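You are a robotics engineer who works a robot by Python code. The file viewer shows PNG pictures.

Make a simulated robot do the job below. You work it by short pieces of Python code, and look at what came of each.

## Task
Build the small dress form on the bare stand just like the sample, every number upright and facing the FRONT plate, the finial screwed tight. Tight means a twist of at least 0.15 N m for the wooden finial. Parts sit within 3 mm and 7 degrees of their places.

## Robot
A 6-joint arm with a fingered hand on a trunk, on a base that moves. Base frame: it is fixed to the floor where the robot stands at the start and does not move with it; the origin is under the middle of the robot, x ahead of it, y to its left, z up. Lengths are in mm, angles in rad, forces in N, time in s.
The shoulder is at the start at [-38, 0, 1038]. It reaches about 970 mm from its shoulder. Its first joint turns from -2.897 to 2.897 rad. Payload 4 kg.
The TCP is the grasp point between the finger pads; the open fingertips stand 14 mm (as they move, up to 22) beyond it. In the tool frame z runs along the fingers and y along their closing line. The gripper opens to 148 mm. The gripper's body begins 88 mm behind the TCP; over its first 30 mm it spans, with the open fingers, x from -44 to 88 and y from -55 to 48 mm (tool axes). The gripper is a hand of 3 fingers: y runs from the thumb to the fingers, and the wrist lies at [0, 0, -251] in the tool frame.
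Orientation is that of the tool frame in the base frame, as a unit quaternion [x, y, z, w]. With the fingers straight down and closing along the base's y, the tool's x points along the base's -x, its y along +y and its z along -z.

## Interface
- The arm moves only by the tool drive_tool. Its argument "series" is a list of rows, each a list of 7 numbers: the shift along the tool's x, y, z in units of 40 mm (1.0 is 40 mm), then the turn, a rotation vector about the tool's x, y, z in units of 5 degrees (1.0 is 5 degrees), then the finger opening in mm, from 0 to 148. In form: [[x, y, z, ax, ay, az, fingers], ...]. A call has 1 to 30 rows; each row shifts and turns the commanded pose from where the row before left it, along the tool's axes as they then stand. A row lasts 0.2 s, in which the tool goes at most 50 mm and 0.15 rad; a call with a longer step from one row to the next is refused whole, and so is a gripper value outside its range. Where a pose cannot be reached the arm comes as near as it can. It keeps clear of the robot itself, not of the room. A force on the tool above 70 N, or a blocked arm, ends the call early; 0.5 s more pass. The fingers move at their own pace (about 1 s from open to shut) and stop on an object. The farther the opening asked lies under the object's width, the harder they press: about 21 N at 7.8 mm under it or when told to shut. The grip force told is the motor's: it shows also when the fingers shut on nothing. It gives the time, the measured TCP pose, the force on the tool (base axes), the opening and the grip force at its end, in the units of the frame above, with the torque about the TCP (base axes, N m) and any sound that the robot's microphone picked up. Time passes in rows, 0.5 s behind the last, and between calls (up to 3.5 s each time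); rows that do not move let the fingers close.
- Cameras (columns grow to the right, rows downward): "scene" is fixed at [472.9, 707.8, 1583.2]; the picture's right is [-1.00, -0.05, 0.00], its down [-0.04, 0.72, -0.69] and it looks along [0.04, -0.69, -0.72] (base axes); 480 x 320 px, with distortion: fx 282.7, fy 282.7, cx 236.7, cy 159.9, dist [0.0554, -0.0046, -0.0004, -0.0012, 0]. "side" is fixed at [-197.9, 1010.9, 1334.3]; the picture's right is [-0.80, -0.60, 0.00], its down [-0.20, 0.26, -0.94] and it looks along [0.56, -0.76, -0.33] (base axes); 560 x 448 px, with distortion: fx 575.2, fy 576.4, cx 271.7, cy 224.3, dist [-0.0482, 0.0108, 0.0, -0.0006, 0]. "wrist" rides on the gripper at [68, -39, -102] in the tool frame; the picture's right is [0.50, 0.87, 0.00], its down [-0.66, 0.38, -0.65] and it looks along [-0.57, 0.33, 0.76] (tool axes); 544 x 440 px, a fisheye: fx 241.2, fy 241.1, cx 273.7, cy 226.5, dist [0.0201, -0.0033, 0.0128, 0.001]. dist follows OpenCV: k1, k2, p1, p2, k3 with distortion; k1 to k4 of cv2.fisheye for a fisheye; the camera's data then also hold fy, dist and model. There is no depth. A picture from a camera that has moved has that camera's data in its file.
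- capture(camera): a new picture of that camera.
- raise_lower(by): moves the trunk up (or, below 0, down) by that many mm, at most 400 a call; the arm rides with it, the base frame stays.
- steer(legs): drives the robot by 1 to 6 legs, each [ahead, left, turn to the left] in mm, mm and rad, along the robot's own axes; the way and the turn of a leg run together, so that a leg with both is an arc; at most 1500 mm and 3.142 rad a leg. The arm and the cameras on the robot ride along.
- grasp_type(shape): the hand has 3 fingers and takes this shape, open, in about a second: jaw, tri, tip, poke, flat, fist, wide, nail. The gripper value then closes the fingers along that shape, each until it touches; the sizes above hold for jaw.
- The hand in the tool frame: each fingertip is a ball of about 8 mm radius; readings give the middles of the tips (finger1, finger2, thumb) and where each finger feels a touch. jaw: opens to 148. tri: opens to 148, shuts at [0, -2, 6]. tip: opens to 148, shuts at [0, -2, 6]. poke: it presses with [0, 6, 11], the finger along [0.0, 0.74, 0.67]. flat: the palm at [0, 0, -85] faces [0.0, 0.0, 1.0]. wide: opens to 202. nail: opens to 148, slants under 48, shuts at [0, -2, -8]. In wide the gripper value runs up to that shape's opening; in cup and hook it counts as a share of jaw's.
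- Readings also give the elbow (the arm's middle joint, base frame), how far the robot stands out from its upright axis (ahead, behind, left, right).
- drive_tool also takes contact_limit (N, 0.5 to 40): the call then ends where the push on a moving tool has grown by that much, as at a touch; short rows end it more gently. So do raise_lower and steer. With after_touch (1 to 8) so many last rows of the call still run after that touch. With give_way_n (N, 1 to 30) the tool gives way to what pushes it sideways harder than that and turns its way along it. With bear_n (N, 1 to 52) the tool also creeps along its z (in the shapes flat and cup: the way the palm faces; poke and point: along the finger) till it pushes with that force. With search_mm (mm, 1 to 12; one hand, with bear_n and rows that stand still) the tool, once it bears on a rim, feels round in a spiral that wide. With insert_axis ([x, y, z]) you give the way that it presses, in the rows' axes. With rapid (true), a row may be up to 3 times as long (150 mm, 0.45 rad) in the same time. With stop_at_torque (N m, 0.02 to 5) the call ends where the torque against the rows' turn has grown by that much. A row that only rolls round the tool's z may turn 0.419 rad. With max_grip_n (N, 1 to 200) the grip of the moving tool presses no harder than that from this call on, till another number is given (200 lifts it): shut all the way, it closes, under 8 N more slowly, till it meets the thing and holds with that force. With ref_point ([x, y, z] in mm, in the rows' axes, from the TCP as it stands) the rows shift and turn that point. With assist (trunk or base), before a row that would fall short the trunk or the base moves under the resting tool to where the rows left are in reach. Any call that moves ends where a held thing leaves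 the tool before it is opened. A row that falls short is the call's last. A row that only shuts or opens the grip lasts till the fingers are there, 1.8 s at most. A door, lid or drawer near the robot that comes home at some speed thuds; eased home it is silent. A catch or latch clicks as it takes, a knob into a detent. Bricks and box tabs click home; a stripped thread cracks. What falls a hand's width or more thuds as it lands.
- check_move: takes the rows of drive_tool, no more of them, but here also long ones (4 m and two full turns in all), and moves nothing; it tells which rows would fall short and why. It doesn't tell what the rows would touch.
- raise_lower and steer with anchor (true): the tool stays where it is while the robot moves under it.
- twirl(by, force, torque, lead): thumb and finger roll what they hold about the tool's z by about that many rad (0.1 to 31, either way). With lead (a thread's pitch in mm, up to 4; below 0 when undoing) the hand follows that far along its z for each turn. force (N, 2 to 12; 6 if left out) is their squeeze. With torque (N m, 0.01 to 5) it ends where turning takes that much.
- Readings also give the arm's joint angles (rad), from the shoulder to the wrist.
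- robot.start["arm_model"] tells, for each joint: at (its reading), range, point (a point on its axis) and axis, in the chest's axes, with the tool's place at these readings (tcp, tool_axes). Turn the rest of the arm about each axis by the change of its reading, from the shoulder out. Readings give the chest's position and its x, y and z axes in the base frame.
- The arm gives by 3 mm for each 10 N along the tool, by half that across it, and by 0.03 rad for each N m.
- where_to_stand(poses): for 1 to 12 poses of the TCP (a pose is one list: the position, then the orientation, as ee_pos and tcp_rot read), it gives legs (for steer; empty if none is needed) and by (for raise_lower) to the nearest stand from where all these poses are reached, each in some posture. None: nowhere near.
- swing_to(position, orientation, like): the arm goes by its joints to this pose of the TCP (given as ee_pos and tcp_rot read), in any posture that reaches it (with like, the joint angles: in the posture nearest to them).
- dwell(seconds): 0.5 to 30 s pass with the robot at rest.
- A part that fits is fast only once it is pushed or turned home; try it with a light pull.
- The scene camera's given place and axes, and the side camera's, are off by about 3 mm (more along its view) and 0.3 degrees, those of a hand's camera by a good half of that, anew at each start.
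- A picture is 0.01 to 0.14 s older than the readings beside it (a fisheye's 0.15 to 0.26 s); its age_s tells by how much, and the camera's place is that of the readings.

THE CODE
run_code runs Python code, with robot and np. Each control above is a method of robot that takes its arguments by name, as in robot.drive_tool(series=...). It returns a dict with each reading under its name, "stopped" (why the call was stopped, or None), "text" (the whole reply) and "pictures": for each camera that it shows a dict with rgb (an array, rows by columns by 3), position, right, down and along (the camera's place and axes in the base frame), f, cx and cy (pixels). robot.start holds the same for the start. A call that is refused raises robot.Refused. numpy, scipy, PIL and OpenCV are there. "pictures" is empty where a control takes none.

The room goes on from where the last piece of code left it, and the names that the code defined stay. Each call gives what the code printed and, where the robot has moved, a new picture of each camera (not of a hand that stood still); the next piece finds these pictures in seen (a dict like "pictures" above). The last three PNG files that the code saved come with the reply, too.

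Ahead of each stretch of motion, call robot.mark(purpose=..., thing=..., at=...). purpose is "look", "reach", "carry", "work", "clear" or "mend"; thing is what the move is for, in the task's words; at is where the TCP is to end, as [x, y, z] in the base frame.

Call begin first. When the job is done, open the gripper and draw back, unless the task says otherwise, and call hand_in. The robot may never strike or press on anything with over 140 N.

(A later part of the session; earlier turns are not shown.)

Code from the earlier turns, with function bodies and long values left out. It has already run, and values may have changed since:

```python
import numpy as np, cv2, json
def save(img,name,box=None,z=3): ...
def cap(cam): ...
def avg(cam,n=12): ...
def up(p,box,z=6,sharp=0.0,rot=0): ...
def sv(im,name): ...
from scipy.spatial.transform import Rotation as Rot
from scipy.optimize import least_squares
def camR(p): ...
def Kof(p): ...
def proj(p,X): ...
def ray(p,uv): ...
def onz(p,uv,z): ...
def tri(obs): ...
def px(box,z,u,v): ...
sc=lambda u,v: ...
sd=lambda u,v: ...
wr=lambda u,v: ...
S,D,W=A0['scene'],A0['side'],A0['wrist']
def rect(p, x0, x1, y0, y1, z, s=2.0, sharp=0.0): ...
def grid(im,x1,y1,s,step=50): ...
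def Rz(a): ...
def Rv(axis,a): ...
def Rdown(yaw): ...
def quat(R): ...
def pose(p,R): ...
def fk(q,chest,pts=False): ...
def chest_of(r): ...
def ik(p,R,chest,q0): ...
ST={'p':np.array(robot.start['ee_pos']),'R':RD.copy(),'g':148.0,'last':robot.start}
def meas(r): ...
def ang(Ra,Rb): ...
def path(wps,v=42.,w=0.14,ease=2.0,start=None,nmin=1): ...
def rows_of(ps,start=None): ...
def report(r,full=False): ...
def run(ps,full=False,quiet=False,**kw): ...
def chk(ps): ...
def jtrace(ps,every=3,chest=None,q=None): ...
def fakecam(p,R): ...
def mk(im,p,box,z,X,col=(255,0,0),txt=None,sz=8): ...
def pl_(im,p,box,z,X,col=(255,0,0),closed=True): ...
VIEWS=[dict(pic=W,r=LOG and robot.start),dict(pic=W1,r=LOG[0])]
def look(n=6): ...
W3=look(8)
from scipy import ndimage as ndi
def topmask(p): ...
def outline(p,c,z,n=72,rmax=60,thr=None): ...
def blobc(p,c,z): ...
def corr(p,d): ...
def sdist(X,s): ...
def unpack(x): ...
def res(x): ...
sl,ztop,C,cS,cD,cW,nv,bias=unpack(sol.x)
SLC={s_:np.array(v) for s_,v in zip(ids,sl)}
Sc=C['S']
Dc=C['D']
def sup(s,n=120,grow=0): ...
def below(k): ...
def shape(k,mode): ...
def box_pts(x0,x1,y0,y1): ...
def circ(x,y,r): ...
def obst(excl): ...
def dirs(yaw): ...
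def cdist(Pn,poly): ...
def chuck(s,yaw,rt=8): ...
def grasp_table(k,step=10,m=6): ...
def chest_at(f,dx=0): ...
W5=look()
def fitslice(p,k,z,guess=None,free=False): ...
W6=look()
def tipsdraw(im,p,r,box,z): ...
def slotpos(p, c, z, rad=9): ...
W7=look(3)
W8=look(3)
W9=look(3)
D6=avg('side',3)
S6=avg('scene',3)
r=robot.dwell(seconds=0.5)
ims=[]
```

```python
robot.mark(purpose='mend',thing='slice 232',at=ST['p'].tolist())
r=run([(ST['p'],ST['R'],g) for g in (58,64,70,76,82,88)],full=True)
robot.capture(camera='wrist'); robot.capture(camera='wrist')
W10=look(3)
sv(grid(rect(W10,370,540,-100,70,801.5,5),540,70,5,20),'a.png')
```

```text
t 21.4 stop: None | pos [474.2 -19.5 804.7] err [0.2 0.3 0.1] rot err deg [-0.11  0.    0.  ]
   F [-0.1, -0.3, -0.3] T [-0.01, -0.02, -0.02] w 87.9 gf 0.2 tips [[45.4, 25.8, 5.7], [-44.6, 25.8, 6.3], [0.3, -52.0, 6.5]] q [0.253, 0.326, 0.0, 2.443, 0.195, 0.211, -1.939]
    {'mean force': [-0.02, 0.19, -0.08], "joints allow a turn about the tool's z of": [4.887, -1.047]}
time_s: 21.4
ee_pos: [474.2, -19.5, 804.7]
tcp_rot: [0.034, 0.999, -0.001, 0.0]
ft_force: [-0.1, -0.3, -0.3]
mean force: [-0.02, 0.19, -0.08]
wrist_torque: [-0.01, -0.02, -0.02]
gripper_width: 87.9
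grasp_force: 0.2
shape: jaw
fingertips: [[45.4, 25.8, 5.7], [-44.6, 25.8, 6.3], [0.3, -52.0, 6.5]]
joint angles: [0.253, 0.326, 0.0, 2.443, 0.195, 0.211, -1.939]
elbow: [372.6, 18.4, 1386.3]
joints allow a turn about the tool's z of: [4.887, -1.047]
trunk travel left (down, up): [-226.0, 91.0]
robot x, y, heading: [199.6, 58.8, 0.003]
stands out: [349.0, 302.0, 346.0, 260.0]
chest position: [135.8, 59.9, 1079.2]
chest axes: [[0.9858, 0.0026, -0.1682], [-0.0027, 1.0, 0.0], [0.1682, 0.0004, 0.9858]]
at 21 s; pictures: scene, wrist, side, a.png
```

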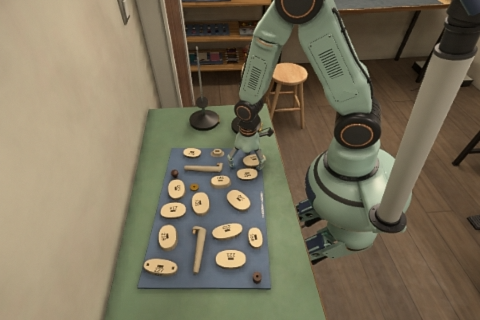

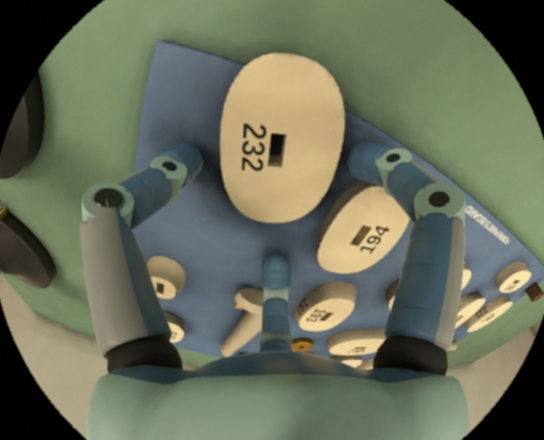

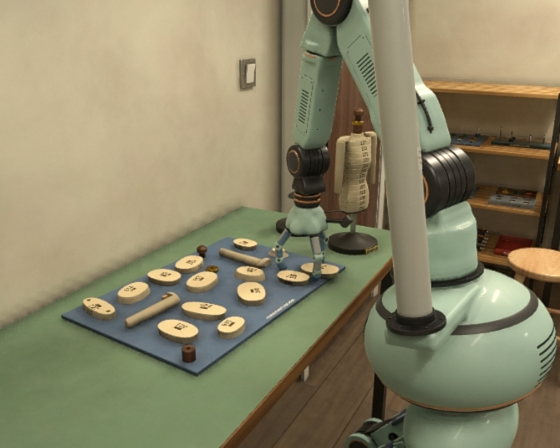

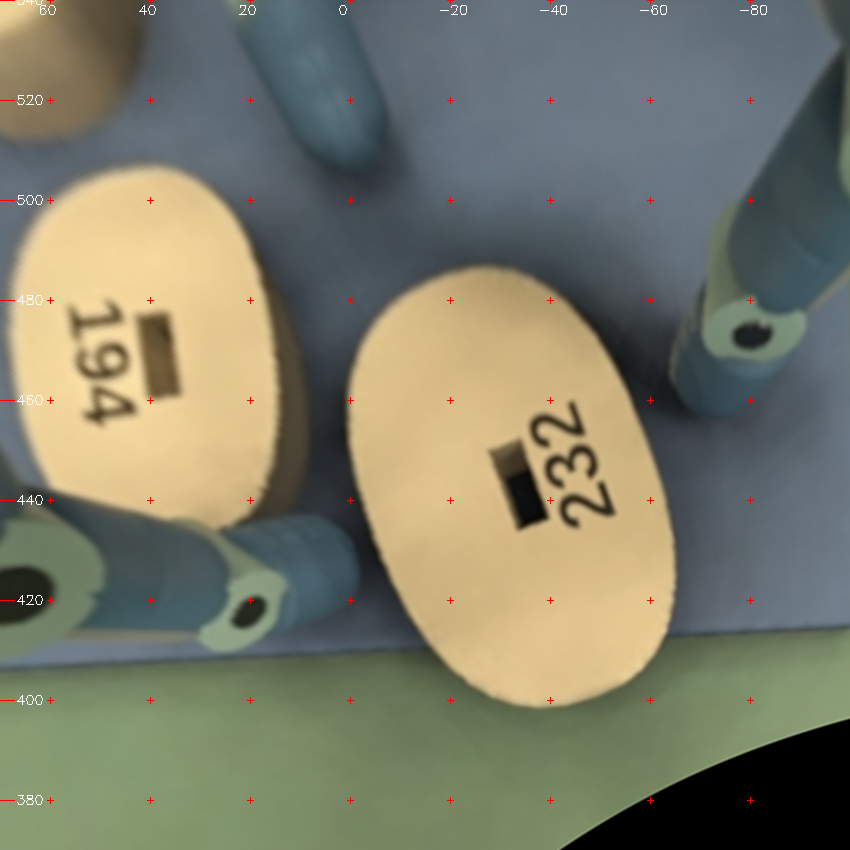

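```python
def sup3(s,z,n=120): P=sup(s,n); return np.c_[P,np.full(len(P),z)]
def resamp(P,n):
    Q=np.r_[P,P[:1]]; d=np.r_[0,np.cumsum(np.linalg.norm(np.diff(Q,axis=0),axis=1))]; t=np.linspace(0,d[-1],n,endpoint=False)
    return np.stack([np.interp(t,d,Q[:,i]) for i in range(P.shape[1])],-1)
def edgepts(p,X,rng,mind=6):
    """snap the projected closed curve X to the strongest outward drop of the wood's brightness"""
    f=p['f32']; L=f[...,0]*1.0; Y=(f[...,0]-f[...,2])/(f.sum(-1)+1)
    uv=proj(p,X); t=np.roll(uv,-1,0)-np.roll(uv,1,0); t/=np.linalg.norm(t,axis=1,keepdims=True); n=np.stack([t[:,1],-t[:,0]],-1)
    if ((uv-uv.mean(0))*n).sum()<0: n=-n
    ss=np.arange(-rng-3,rng+3.01,.25); Q=uv[:,None]+n[:,None]*ss[None,:,None]
    v=ndi.map_coordinates(L,[Q[...,1],Q[...,0]],order=1); y=ndi.map_coordinates(Y,[Q[...,1],Q[...,0]],order=1)
    g=-ndi.gaussian_filter1d(v,2.5,axis=1,order=1)*4
    out=[];idx=[]
    for i in range(len(X)):
        gi=g[i,12:-12]; pk=[j for j in range(1,len(gi)-1) if gi[j]>=gi[j-1] and gi[j]>gi[j+1] and gi[j]>mind and y[i,j+12-10]>0.09 and v[i,j+12-10]>0.6*v[i].max()]
        if not pk: continue
        gm=max(gi[j] for j in pk); j=[j for j in pk if gi[j]>0.35*gm][0]
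        d=0.5*(gi[j-1]-gi[j+1])/(gi[j-1]-2*gi[j]+gi[j+1]-1e-9)
        out.append(uv[i]+n[i]*(ss[j+12]+d*.25)); idx.append(i)
    return np.array(out),np.array(idx)
def fit2(p,s,z,rngs=(10,5,3),free=3):
    s=np.array(s,float)
    for rg in rngs:
        o,_=edgepts(p,resamp(sup3(s,z,400),120),rg); X=onz(p,o,z)
        def f(x): t=s.copy(); t[:len(x)]=x; return sdist(X,t)[0]
        so=least_squares(f,s[:free],loss='cauchy',f_scale=0.5); s[:free]=so.x
    return s,round(float(np.median(np.abs(so.fun))),2),len(o)
for z in (800,801.5,803):
    print(z,fit2(W10,[443,-32,-69,43.5,28.2,2.4],z,free=5),fit2(W8,[466,-25,-72,43.5,28.2,2.4],z,free=5),fit2(W3,[497,-30,-75,43.5,28.2,2.4],z,(3,2),free=5))
print(fit2(W10,SLC[194],802,free=5))
SLC[232][:3]=fit2(W10,[443,-32,-69,43.5,28.2,2.4],802,free=5)[0][:3]
for o in grasp_table(232,30,m=4): print(o)
```

```text
800 (array([442.88, -31.93, -69.79,  45.29,  29.31,   2.4 ]), 0.19, 120) (array([466.74, -24.64, -71.96,  45.82,  29.55,   2.4 ]), 0.22, 120) (array([497.66, -30.17, -75.  ,  44.42,  28.83,   2.4 ]), 0.21, 120)
801.5 (array([442.33, -32.24, -69.79,  44.66,  28.9 ,   2.4 ]), 0.19, 120) (array([465.86, -25.05, -71.96,  45.19,  29.15,   2.4 ]), 0.21, 120) (array([497.16, -30.09, -75.  ,  44.19,  28.69,   2.4 ]), 0.21, 120)
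803 (array([441.78, -32.54, -69.79,  44.03,  28.49,   2.4 ]), 0.19, 120) (array([464.98, -25.46, -71.96,  44.55,  28.74,   2.4 ]), 0.21, 120) (array([496.65, -30.02, -74.99,  43.97,  28.54,   2.4 ]), 0.21, 120)
(array([467.82,  40.61,  97.62,  38.  ,  25.95,   2.39]), 0.25, 99)
(0, 20, np.float64(-1.9), np.float64(40.9), [-28, 28, 0], [-2.2, 5.9])
(30, 50, np.float64(2.9), np.float64(39.6), [0, 26, -26], [-9.7, -3.6])
(60, -40, np.float64(11.4), np.float64(40.9), [28, 0, -28], [2.2, -5.9])
(90, -10, np.float64(21.7), np.float64(39.6), [26, -26, 0], [9.7, 3.6])
at 21 s; pictures: none, as the robot has not moved
```

```python
for k in SLC: SLC[k][3:5]+=0.3
ZT=803.5; ZG=804.6
s=shape(232,'mid'); yaw=s[2]+90-60; c,r_,an=chuck(s,yaw); print(yaw,c,r_,an)
robot.mark(purpose='mend',thing='slice 232',at=[c[0],c[1],ZG])
p0=ST['p']
ps=path([([p0[0],p0[1],822],None,84),([c[0],c[1],826],Rdown(yaw),78),([c[0],c[1],ZG],None,78)],v=16,w=0.13)
chk(ps); r=run(ps)
W11=look(3); print(fit2(W11,SLC[232],ZT,free=5))
sv(grid(rect(W11,370,540,-110,60,ZT,5),540,60,5,20),'a.png')
```

```text
-39.7923994525986 [444.34 -38.3 ] 41.26876039764287 [ -0.01 -27.51  27.52]
9 rows; every row is in reach
fingertips at the last pose, as now bent (base frame): [[426.0, 10.0, 799.0], [496.0, -47.0, 799.0], [411.0, -78.0, 799.0]]
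t 23.7 stop: None | pos [444.8 -38.6 805.2] err [ 0.46 -0.3   0.6 ] rot err deg [-0.12 -0.32  0.02]
   F [0.7, -0.3, -0.1] T [-0.03, 0.01, -0.03] w 78.2 gf 0.0 tips [[40.1, 22.8, 6.0], [-41.5, 23.0, 6.9], [0.1, -47.2, 6.0]] q [0.342, 0.307, 0.0, 2.515, 0.356, 0.164, -1.562]
    {"joints allow a turn about the tool's z of": [4.538, -1.396]}
(array([441.55, -29.78, -70.05,  43.65,  28.18,   2.39]), 0.16, 120)
at 24 s; pictures: scene, wrist, side, a.png
```

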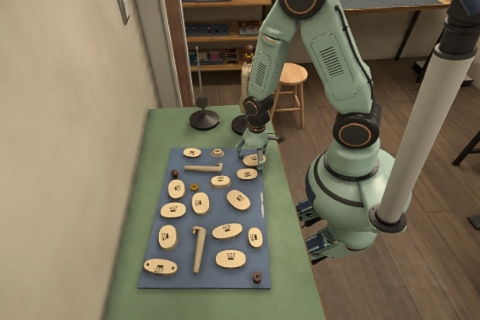

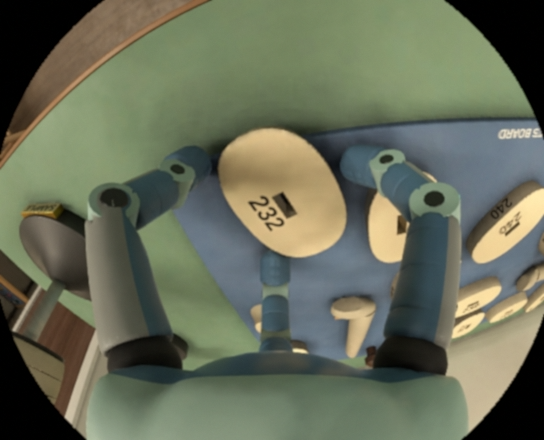

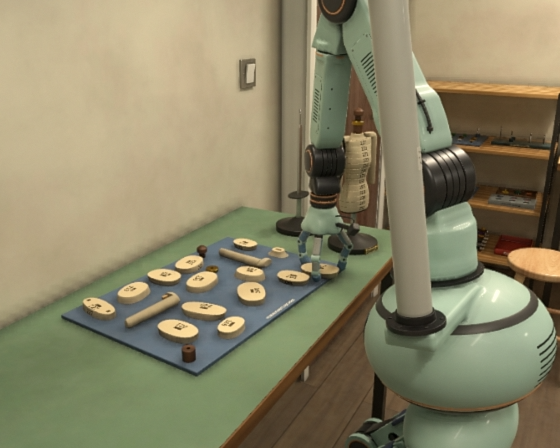

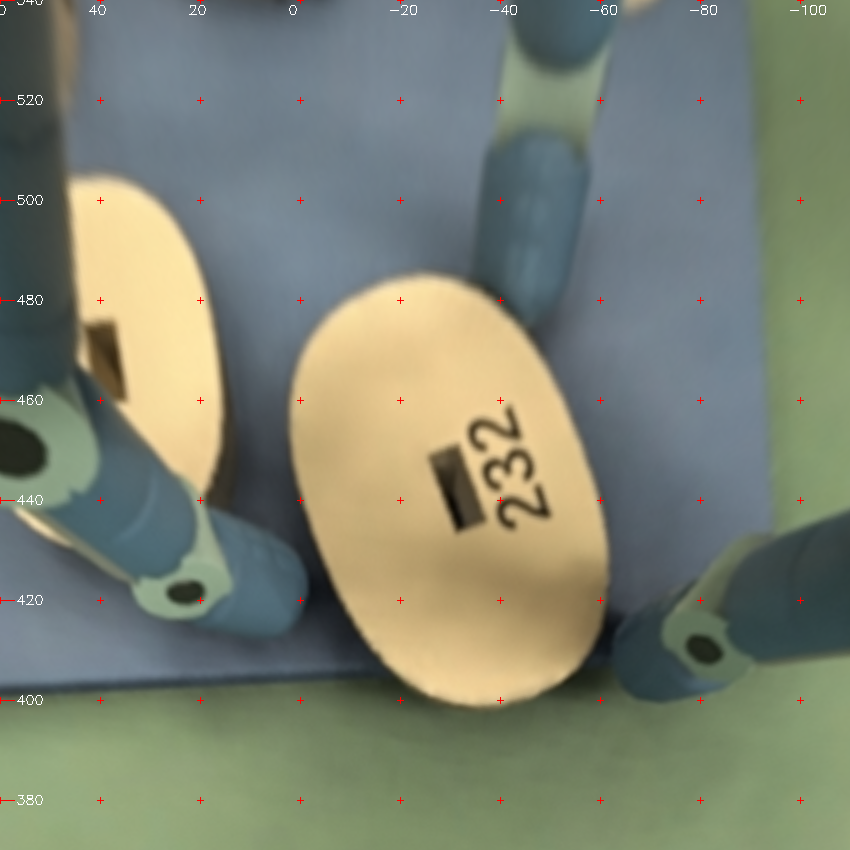

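```python
r=run([(ST['p'],ST['R'],g) for g in (73,69,65,65,65)],max_grip_n=5,full=True)
ims=[robot.capture(camera='wrist')['pictures']['wrist'] for i in range(3)]
sv(np.concatenate([up(p,(150,70,410,320),2.4) for p in ims],1),'a.png')
```

```text
t 25.4 stop: None | pos [444.8 -38.7 805.2] err [ 0.46 -0.4   0.6 ] rot err deg [-0.12 -0.32  0.02]
   F [0.4, -1.2, -0.9] T [0.03, 0.01, 0.04] w 65.4 gf 1.1 tips [[36.2, 20.7, 5.6], [-35.4, 20.2, 6.4], [-0.3, -40.1, 5.5]] q [0.342, 0.307, 0.0, 2.515, 0.36, 0.162, -1.567]
    {'mean force': [0.04, -0.09, 0.04], 'touch': [[31.0, 18.6, 4.6], [-28.0, 19.5, 5.4], [2.7, -34.0, 4.9]], "joints allow a turn about the tool's z of": [4.538, -1.396]}
time_s: 25.4
ee_pos: [444.8, -38.7, 805.2]
tcp_rot: [0.34, 0.94, 0.0, 0.003]
ft_force: [0.4, -1.2, -0.9]
mean force: [0.04, -0.09, 0.04]
wrist_torque: [0.03, 0.01, 0.04]
gripper_width: 65.4
grasp_force: 1.1
shape: jaw
fingertips: [[36.2, 20.7, 5.6], [-35.4, 20.2, 6.4], [-0.3, -40.1, 5.5]]
touch: [[31.0, 18.6, 4.6], [-28.0, 19.5, 5.4], [2.7, -34.0, 4.9]]
joint angles: [0.342, 0.307, 0.0, 2.515, 0.36, 0.162, -1.567]
elbow: [359.4, 10.7, 1391.2]
joints allow a turn about the tool's z of: [4.538, -1.396]
trunk travel left (down, up): [-226.0, 91.0]
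robot x, y, heading: [199.6, 58.8, 0.003]
stands out: [319.0, 302.0, 346.0, 260.0]
chest position: [135.8, 59.9, 1079.2]
chest axes: [[0.9858, 0.0026, -0.1682], [-0.0027, 1.0, 0.0], [0.1682, 0.0004, 0.9858]]
at 25 s; pictures: scene, wrist, side, a.png
```

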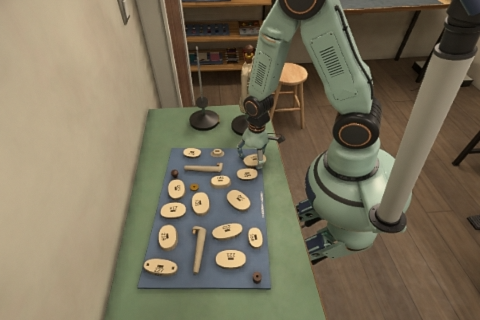

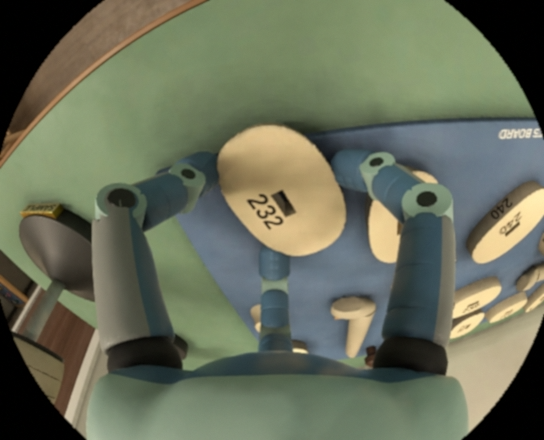

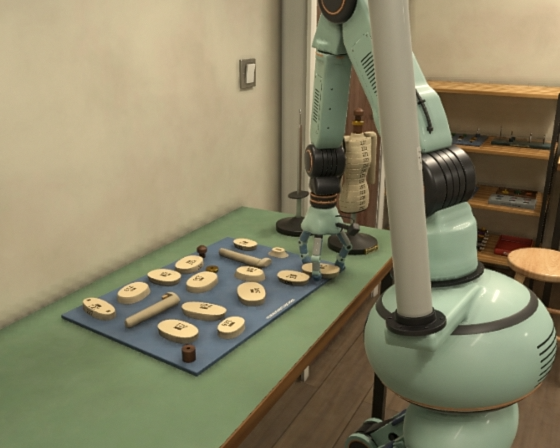

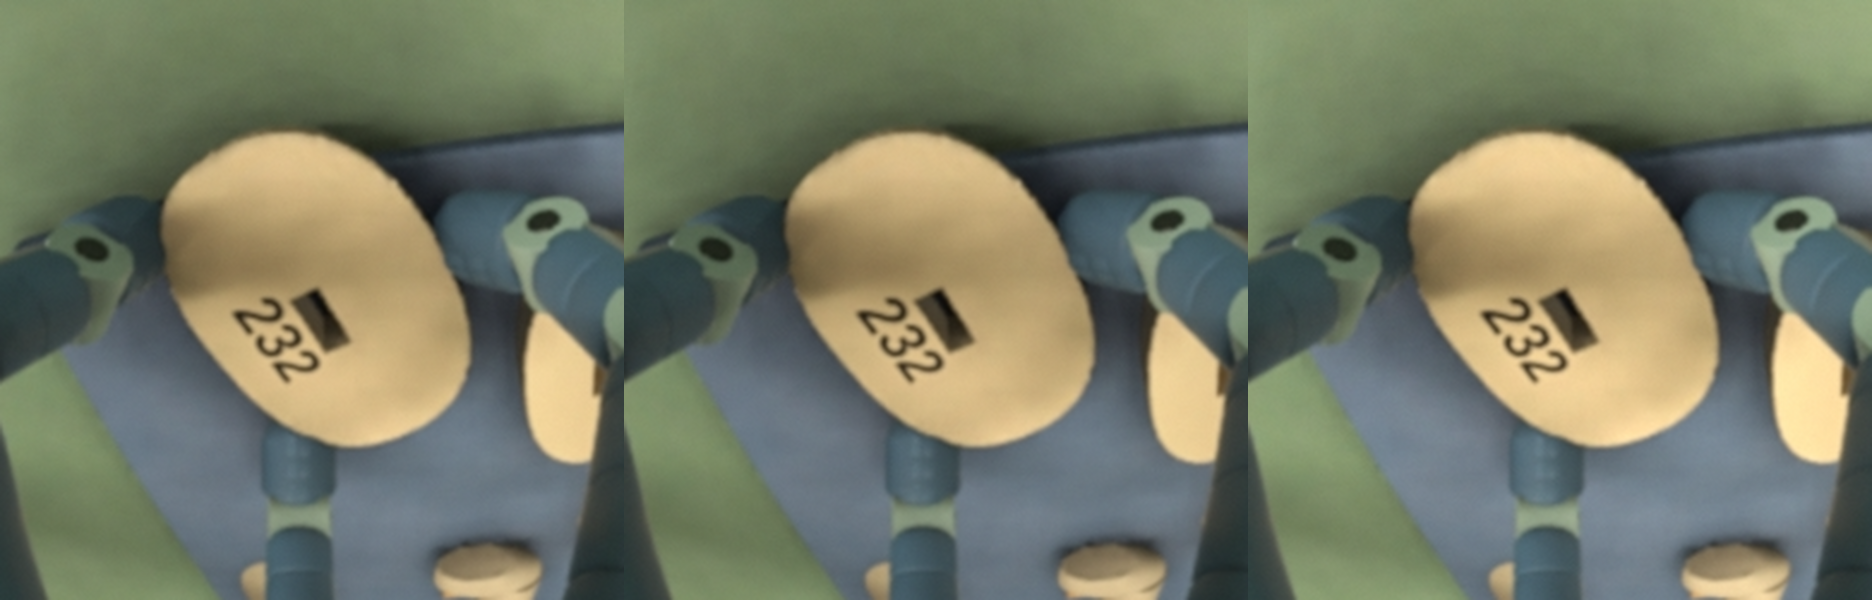

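```python
r=run([(ST['p'],ST['R'],g) for g in (61.8,61.8,61.8)],max_grip_n=5)
ims=[robot.capture(camera='wrist')['pictures']['wrist'] for i in range(3)]
sv(np.concatenate([up(p,(150,70,410,320),2.4) for p in ims],1),'a.png')
```

```text
t 26.2 stop: None | pos [444.7 -38.6 805.1] err [ 0.36 -0.3   0.5 ] rot err deg [-0.12 -0.32  0.17]
   F [-0.1, -0.2, 0.1] T [-0.01, 0.01, 0.03] w 64.2 gf 5.0 tips [[36.3, 20.4, 6.0], [-33.7, 20.6, 6.7], [-0.6, -38.7, 6.0]] q [0.342, 0.307, 0.0, 2.515, 0.358, 0.162, -1.566]
    {'mean force': [-0.15, 0.1, 0.1], 'touch': [[31.0, 17.3, 5.1], [-27.7, 19.0, 5.9], [3.2, -33.4, 4.8]], "joints allow a turn about the tool's z of": [4.538, -1.396]}
at 26 s; pictures: scene, wrist, side, a.png
```

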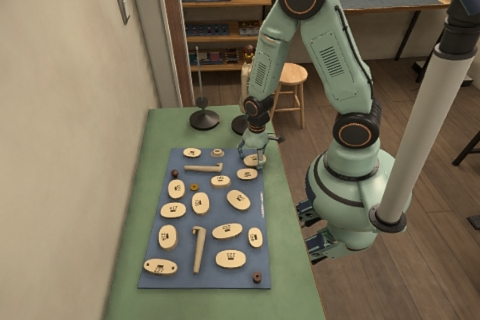

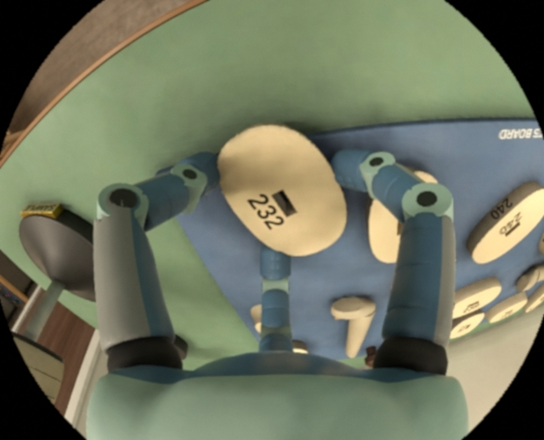

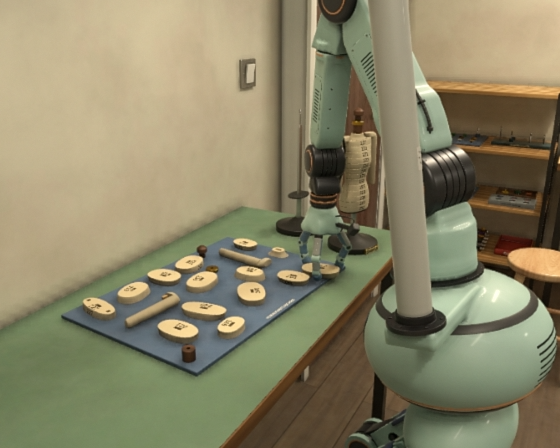

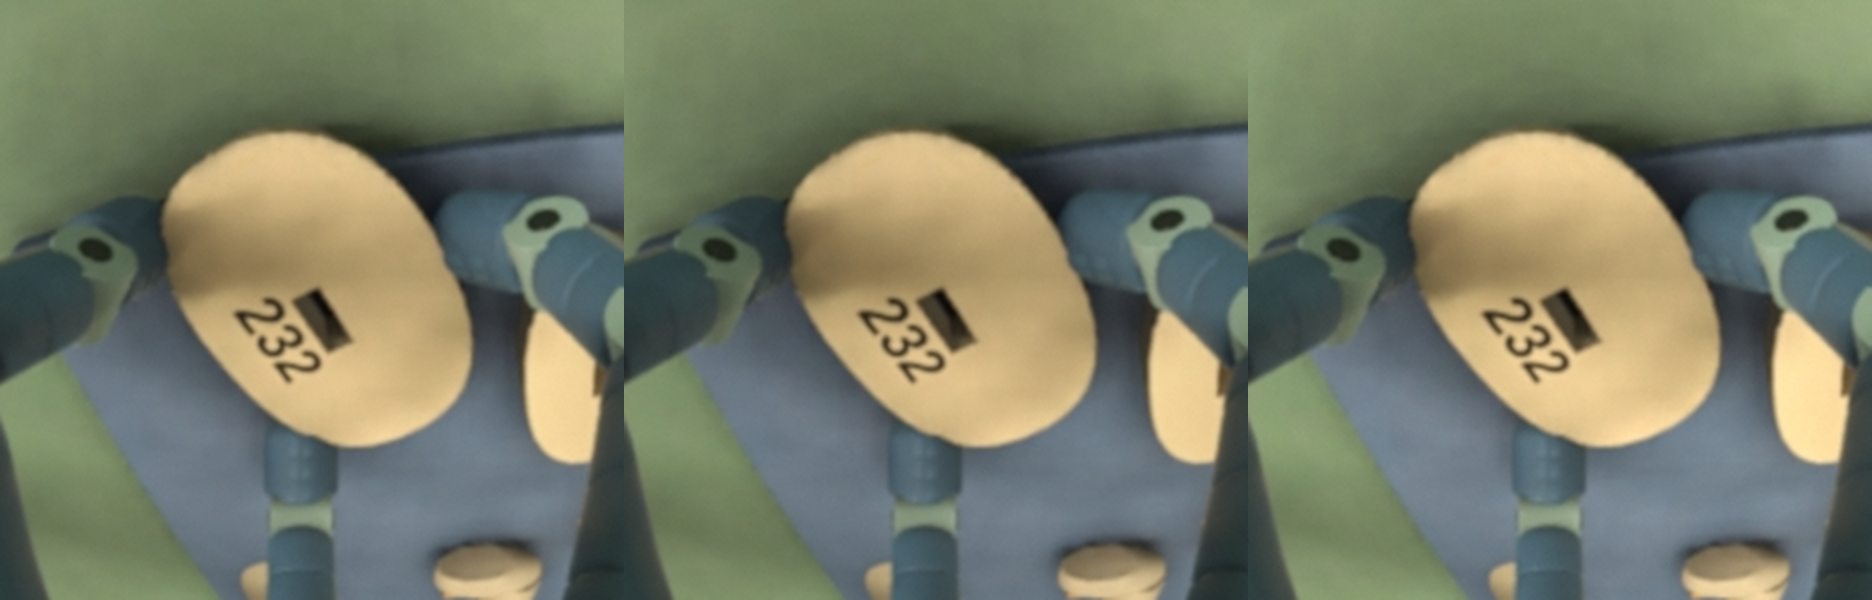

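```python
Wg=look(4)
bx=(185,35,230,140); bd=(270,100,330,245)
a=up(S,bx,12,0.6); b=up(D,bd,9,0.6)
c=np.zeros((1310,1100,3),np.uint8); c[:a.shape[0],:a.shape[1]]=a; c[:b.shape[0],555:555+b.shape[1]]=b
sv(c,'a.png')
for n,o in {'rod top':[(Sc,sc(384,84)),(Dc,sd(1001,78))],'plate':[(Sc,sc(411,360)),(Dc,sd(995,417))],'sample fin':[(Sc,sc(646,92)),(Dc,sd(1236,90))],
 'shoulder':[(Sc,sc(390,150)),(Dc,sd(1000,140))]}.items(): print(n,*tri(o))
sv(np.concatenate([grid(rect(p,580,760,-370,-190,z,3.4),760,-190,3.4,20) for p,z in ((Sc,800),(Dc,800),(C['W0'],800))],1),'b.png')
```

```text
rod top [ 667.9  -276.34 1119.72] [array([-0.02,  0.03]), array([ 0.03, -0.04])]
plate [ 670.4  -278.28  883.12] [array([-0.01,  0.02]), array([ 0.02, -0.02])]
sample fin [ 479.59 -255.11 1130.12] [array([ 0.04, -0.08]), array([-0.07,  0.09])]
shoulder [ 665.39 -268.67 1077.2 ] [array([ 0.39, -0.73]), array([-0.76,  0.82])]
at 26 s; pictures: a.png, b.png
```

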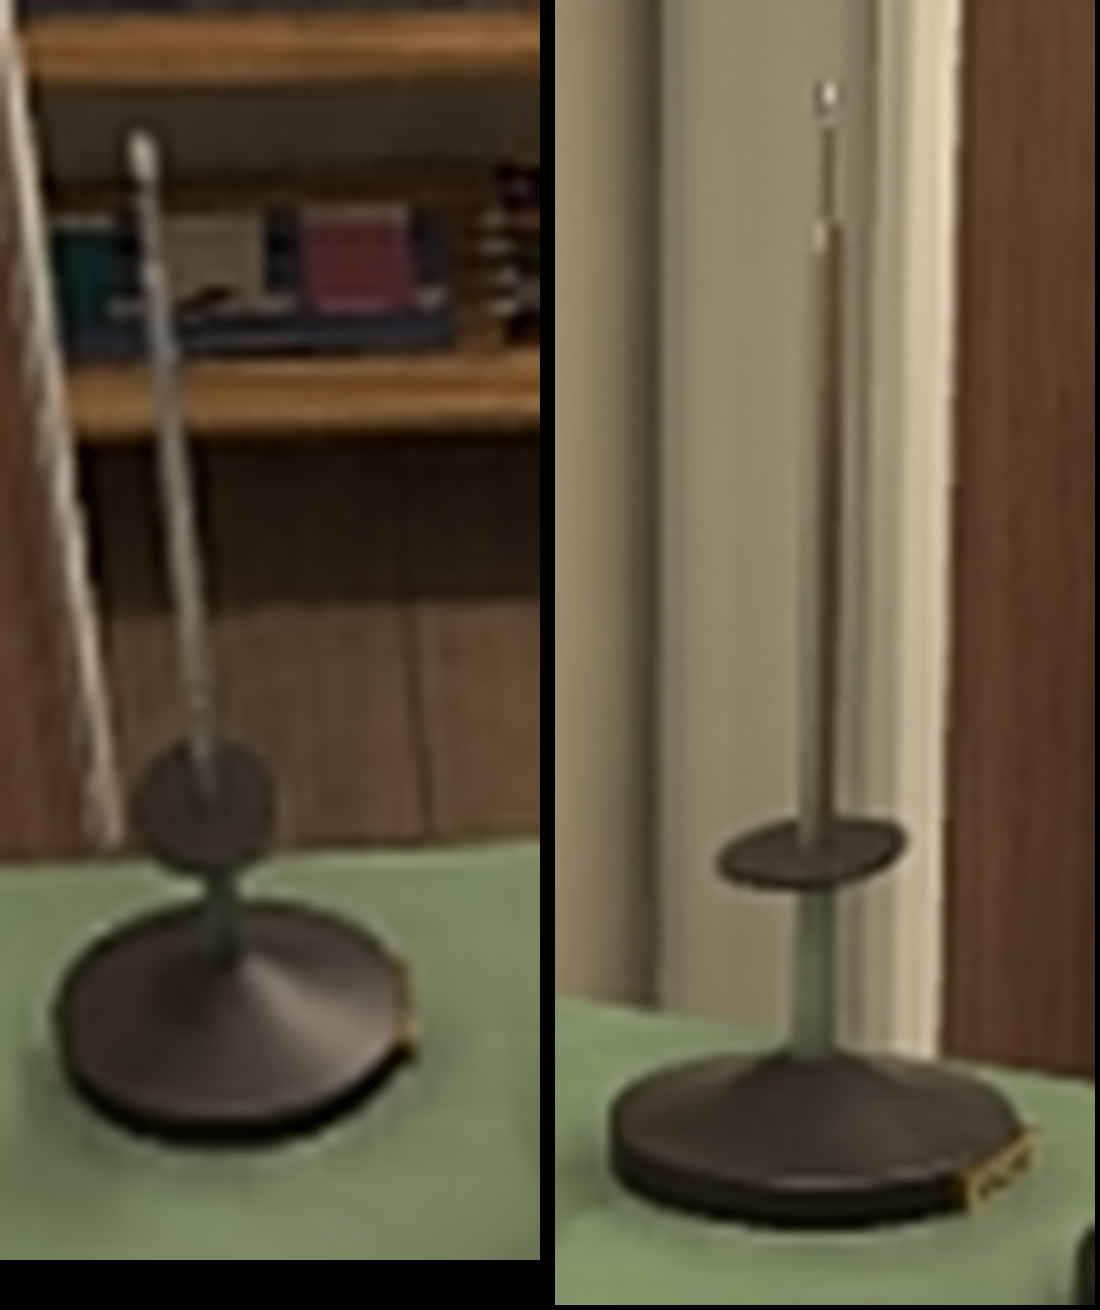

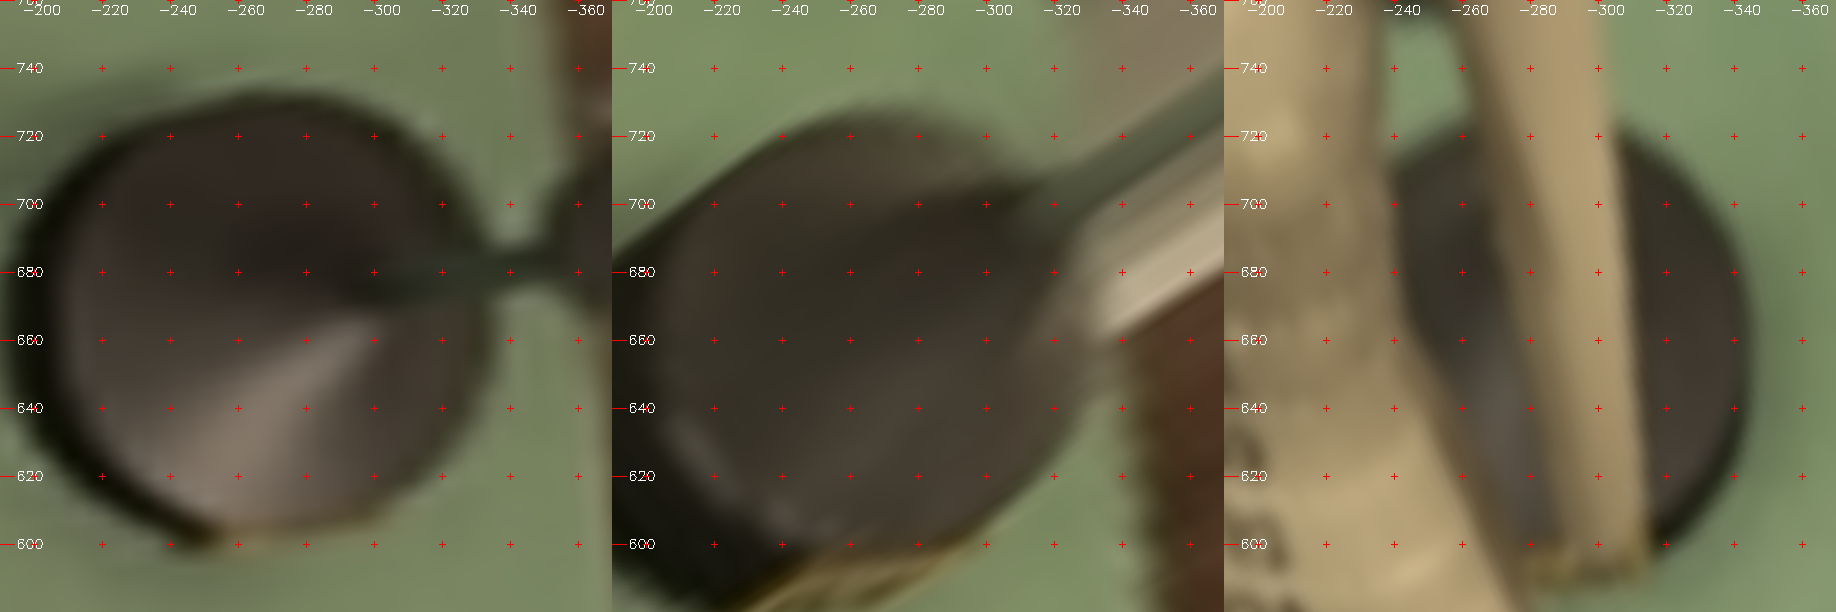

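```python
p0=ST['p'].copy()
ps=path([([p0[0]+2,p0[1],835],None,None),([520,-70,980],Rdown(-65),None),([603,-200,1152],Rdown(-110),None)],v=38)
chk(ps); jtrace(ps)
robot.mark(purpose='carry',thing='slice 232',at=[669,-276,1050])
r=run(ps)
V1=look(6)
sv(up(V1,(150,70,410,370),4),'a.png')
print(proj(V1,[[669,-276,1122],[669,-276,1083],[669,-276,883]]))
```

```text
13 rows; every row is in reach
fingertips at the last pose, as now bent (base frame): [[633.0, -172.0, 1147.0], [610.0, -238.0, 1147.0], [566.0, -186.0, 1147.0]]
0 [444.95 -38.3  819.47] [ 0.34  0.26  2.51  0.27  0.22 -1.48] 0.0
3 [481.87 -50.42 918.21] [ 0.36  0.04  2.35  0.11  0.6  -1.07] 0.0
6 [ 535.05  -82.77 1010.51] [ 0.41  0.    2.05  0.08  0.93 -0.76] 0.0
9 [ 576.31 -141.73 1095.4 ] [ 0.51  0.07  1.7   0.09  1.22 -0.46] 0.0
12 [ 603. -200. 1152.] [ 0.61  0.2   1.37  0.1   1.43 -0.26] 0.0
t 29.3 stop: None | pos [ 602.  -196.6 1153. ] err [-1.   3.4  1. ] rot err deg [ 0.13 -0.19 -0.11]
   F [-0.9, -0.4, -1.3] T [-0.04, 0.02, 0.01] w 64.6 gf 5.1 tips [[36.4, 21.5, 6.6], [-33.7, 20.6, 6.7], [0.1, -38.6, 4.5]] q [0.604, 0.195, 0.0, 1.372, 0.099, 1.435, -0.258]
    {'touch': [[29.7, 17.6, 5.4], [-28.2, 20.0, 5.3], [3.7, -33.8, 4.5]], "joints allow a turn about the tool's z of": [3.142, -2.618]}
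[[331.7  269.98]
 [325.09 239.87]
 [304.21 156.56]]
at 29 s; pictures: scene, wrist, side, a.png
```

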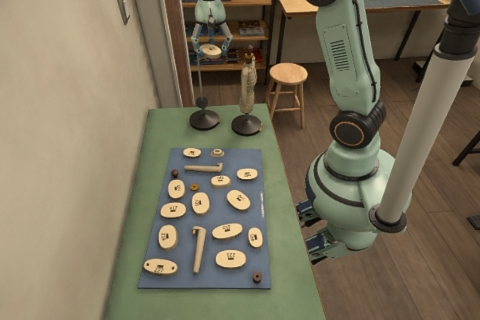

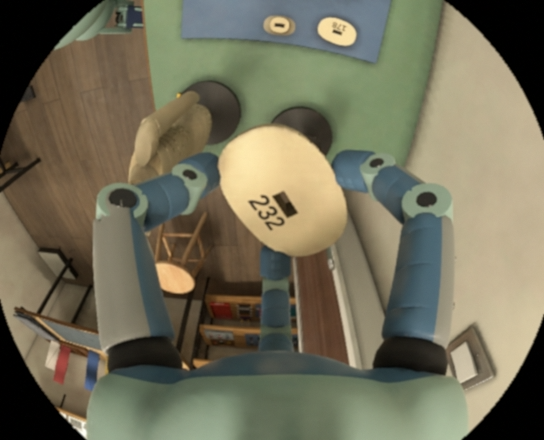

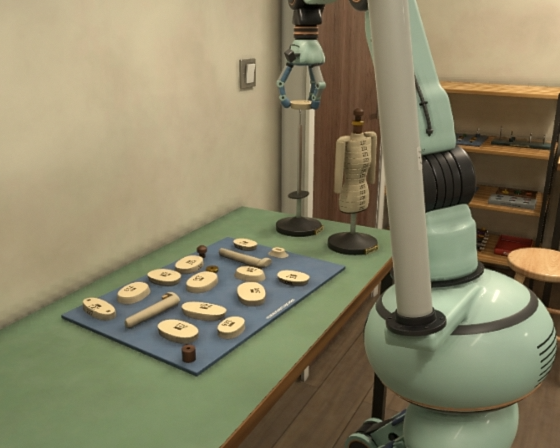

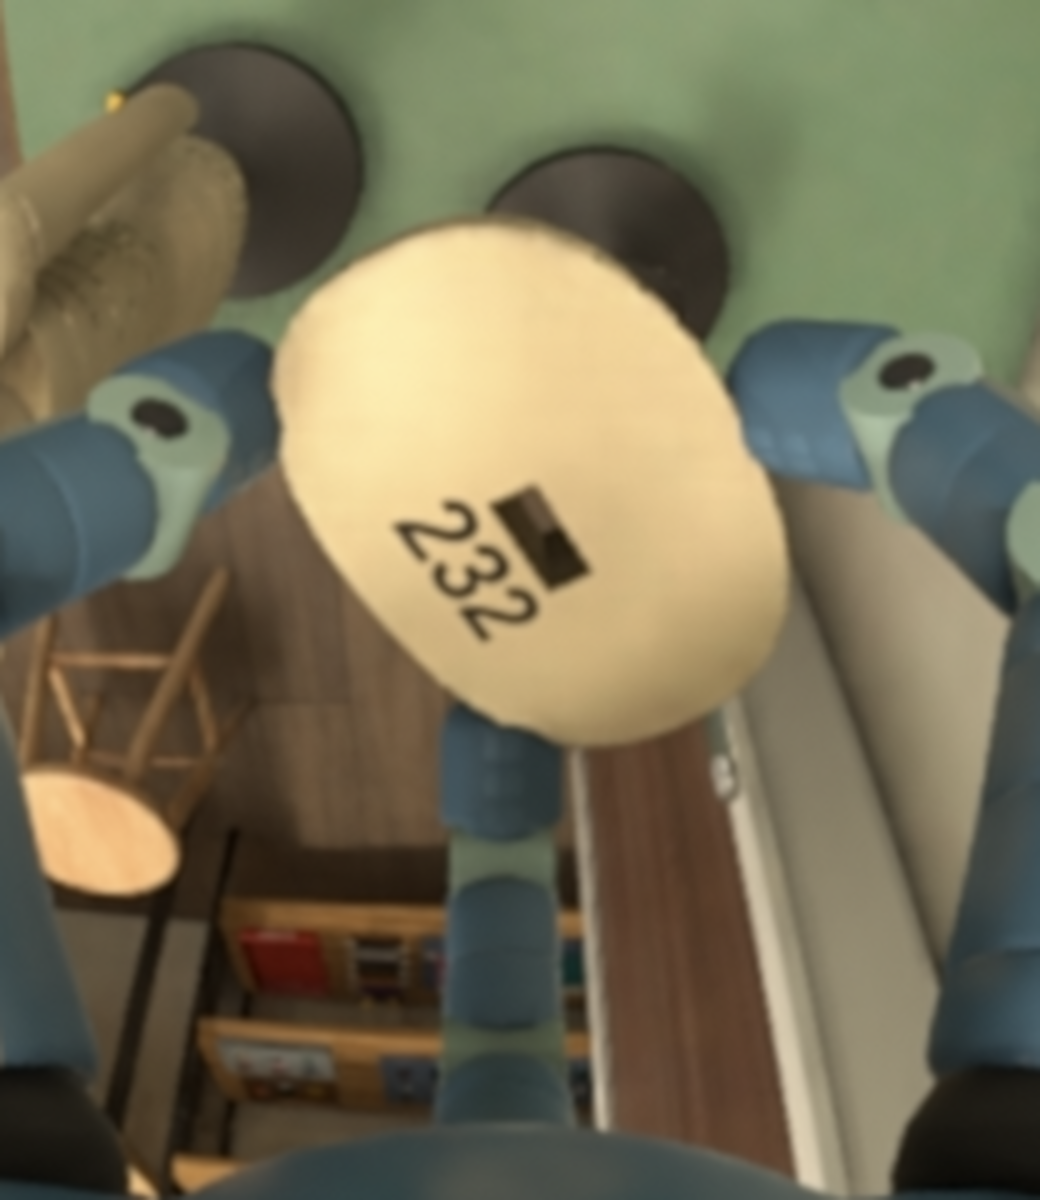

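```python
for v in VIEWS:
    p,R=meas(v['r']); q=np.array(v['r']['joint angles']); pf,Rf=fk(q,chest_of(v['r']))
    M=camR(v['pic'])@R
    if 'M0' not in globals(): M0=M
    print(v['r']['time_s'],'cam in tool',R.T@(v['pic']['position']-p),'rot',np.degrees(Rot.from_matrix(M@M0.T).as_rotvec()),' fk-ee',pf-p)
print(V1['position'],ST['p']+ST['R']@np.array([67.3,-39.7,-103.2]))
r=robot.check_move(series=[[0,0,0,0,0,0,61.8]]); print(r)
sv(up(V1,(305,235,360,290),16,0.5),'a.png')
```

```text
0.0 cam in tool [  67.7  -39.6 -103.5] rot [0. 0. 0.]  fk-ee [ 0.65 -0.54 -0.79]
2.7 cam in tool [  67.12  -41.68 -102.92] rot [0.2  0.19 0.06]  fk-ee [-0.59 -0.79 -1.49]
6.6 cam in tool [  67.19  -39.74 -101.11] rot [-0.05  0.08 -0.04]  fk-ee [0.85 0.83 0.27]
8.6 cam in tool [  67.3   -39.75 -103.71] rot [0.05 0.02 0.03]  fk-ee [-0.46 -0.65  0.51]
10.5 cam in tool [  68.56  -38.85 -103.87] rot [-0.02  0.15  0.05]  fk-ee [0.37 0.14 0.94]
12.2 cam in tool [  67.33  -39.9  -104.  ] rot [-0.05  0.01  0.02]  fk-ee [ 2.19 -0.09  1.73]
13.2 cam in tool [  67.23  -39.93 -104.  ] rot [-0.06 -0.01  0.02]  fk-ee [0.85 0.16 1.02]
14.5 cam in tool [  67.48  -38.96 -102.23] rot [0.07 0.03 0.12]  fk-ee [ 0.43  1.49 -1.17]
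16.4 cam in tool [  68.28  -39.54 -103.63] rot [-0.05  0.1   0.01]  fk-ee [0.26 0.55 0.96]
17.5 cam in tool [  68.27  -39.64 -103.73] rot [-0.05  0.12  0.03]  fk-ee [0.23 0.45 1.12]
21.4 cam in tool [  68.27  -39.64 -103.63] rot [-0.05  0.11  0.03]  fk-ee [0.23 0.45 1.02]
23.7 cam in tool [  68.51  -38.56 -102.47] rot [-0.07  0.02 -0.01]  fk-ee [0.45 0.31 0.44]
26.2 cam in tool [  68.61  -38.38 -102.37] rot [-0.04  0.09 -0.07]  fk-ee [0.99 0.06 0.54]
29.3 cam in tool [  66.57  -38.18 -102.17] rot [-0.03  0.06  0.03]  fk-ee [ 1.23 -0.38  1.03]
[ 588.7 -121.2 1255.3] [ 588.71 -123.18 1255.2 ]
{'stopped': None, 'text': 'every row is in reach\nfingertips at the last pose, as now bent (base frame): [[634.0, -172.0, 1147.0], [610.0, -238.0, 1147.0], [566.0, -186.0, 1148.0]]', 'every row is in reach': '', 'fingertips at the last pose, as now bent (base frame)': [[634.0, -172.0, 1147.0], [610.0, -238.0, 1147.0], [566.0, -186.0, 1148.0]], 'pictures': {}}
at 29 s; pictures: scene, wrist, side, a.png
```

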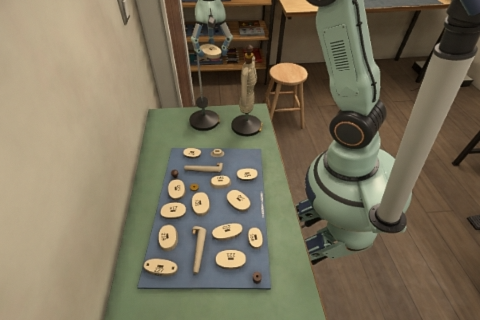

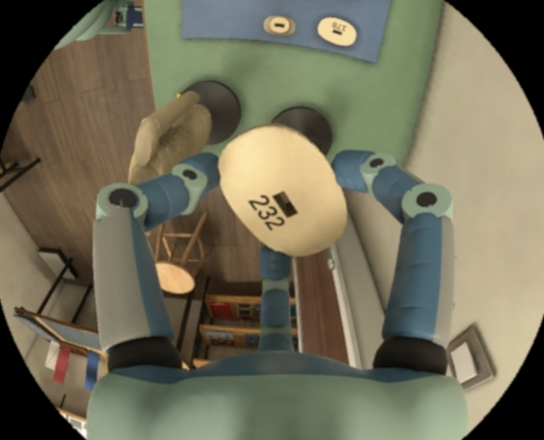

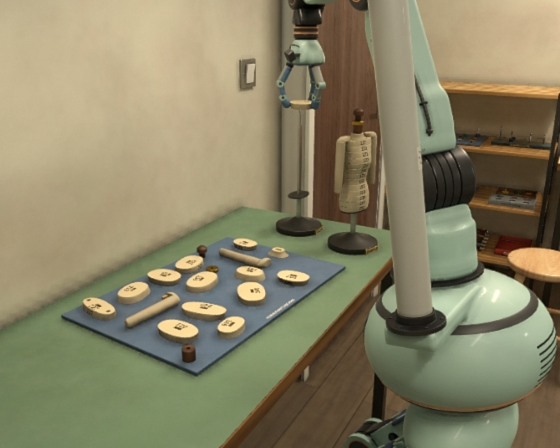

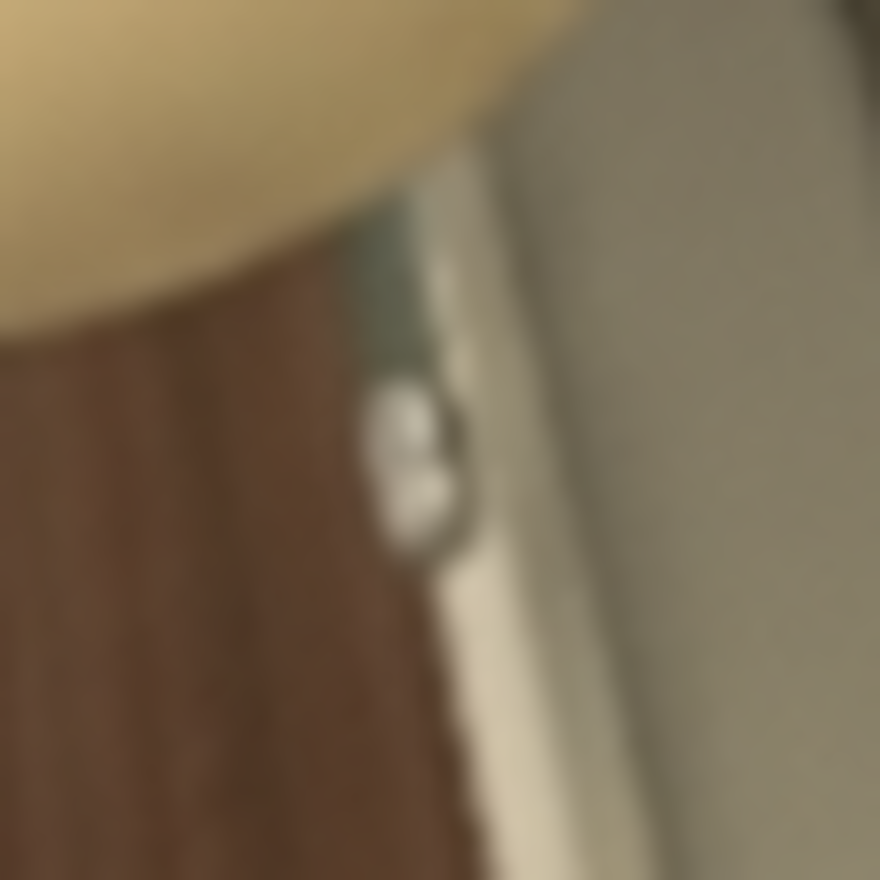

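```python
Ms=[camR(v['pic'])@meas(v['r'])[1] for v in VIEWS]
CAMR=Rot.from_matrix(np.array(Ms)).mean().as_matrix(); CAMP=np.array([67.7,-39.5,-103.0])
R2=Rdown(-142); fc=fakecam(np.array([0,0,1147.]),R2); X=onz(fc,np.array([232.,250]),1122)
p2=np.array([669-X[0],-276-X[1],1147]); print(p2)
ps=path([(p2,R2,None)],v=30); ps+=[ps[-1]]
r=run(ps)
V2=look(6)
sv(up(V2,(150,70,410,370),4),'a.png')
print(proj(V2,[[669,-276,1122],[669,-276,1083],[669,-276,883]]))
print(V2['position']-(ST['p']+ST['R']@CAMP))
```

```text
[ 720.46 -235.88 1147.  ]
t 30.9 stop: None | pos [ 718.6 -234.9 1148.6] err [-1.86  0.98  1.6 ] rot err deg [-0.07 -0.15  0.07]
   F [0.5, 0.0, 0.0] T [0.03, 0.0, 0.0] w 64.2 gf 5.2 tips [[36.4, 21.5, 6.6], [-33.7, 20.6, 6.7], [0.1, -38.6, 4.5]] q [0.541, 0.632, 0.0, 0.654, 0.087, 1.709, 0.386]
    {'touch': [[29.9, 18.4, 4.5], [-27.6, 20.0, 5.4], [3.1, -33.0, 5.0]], "joints allow a turn about the tool's z of": [2.618, -3.316]}
[[233.32 249.06]
 [238.63 217.61]
 [253.65 138.95]]
[-1.19  0.47  0.7 ]
at 31 s; pictures: scene, wrist, side, a.png
```

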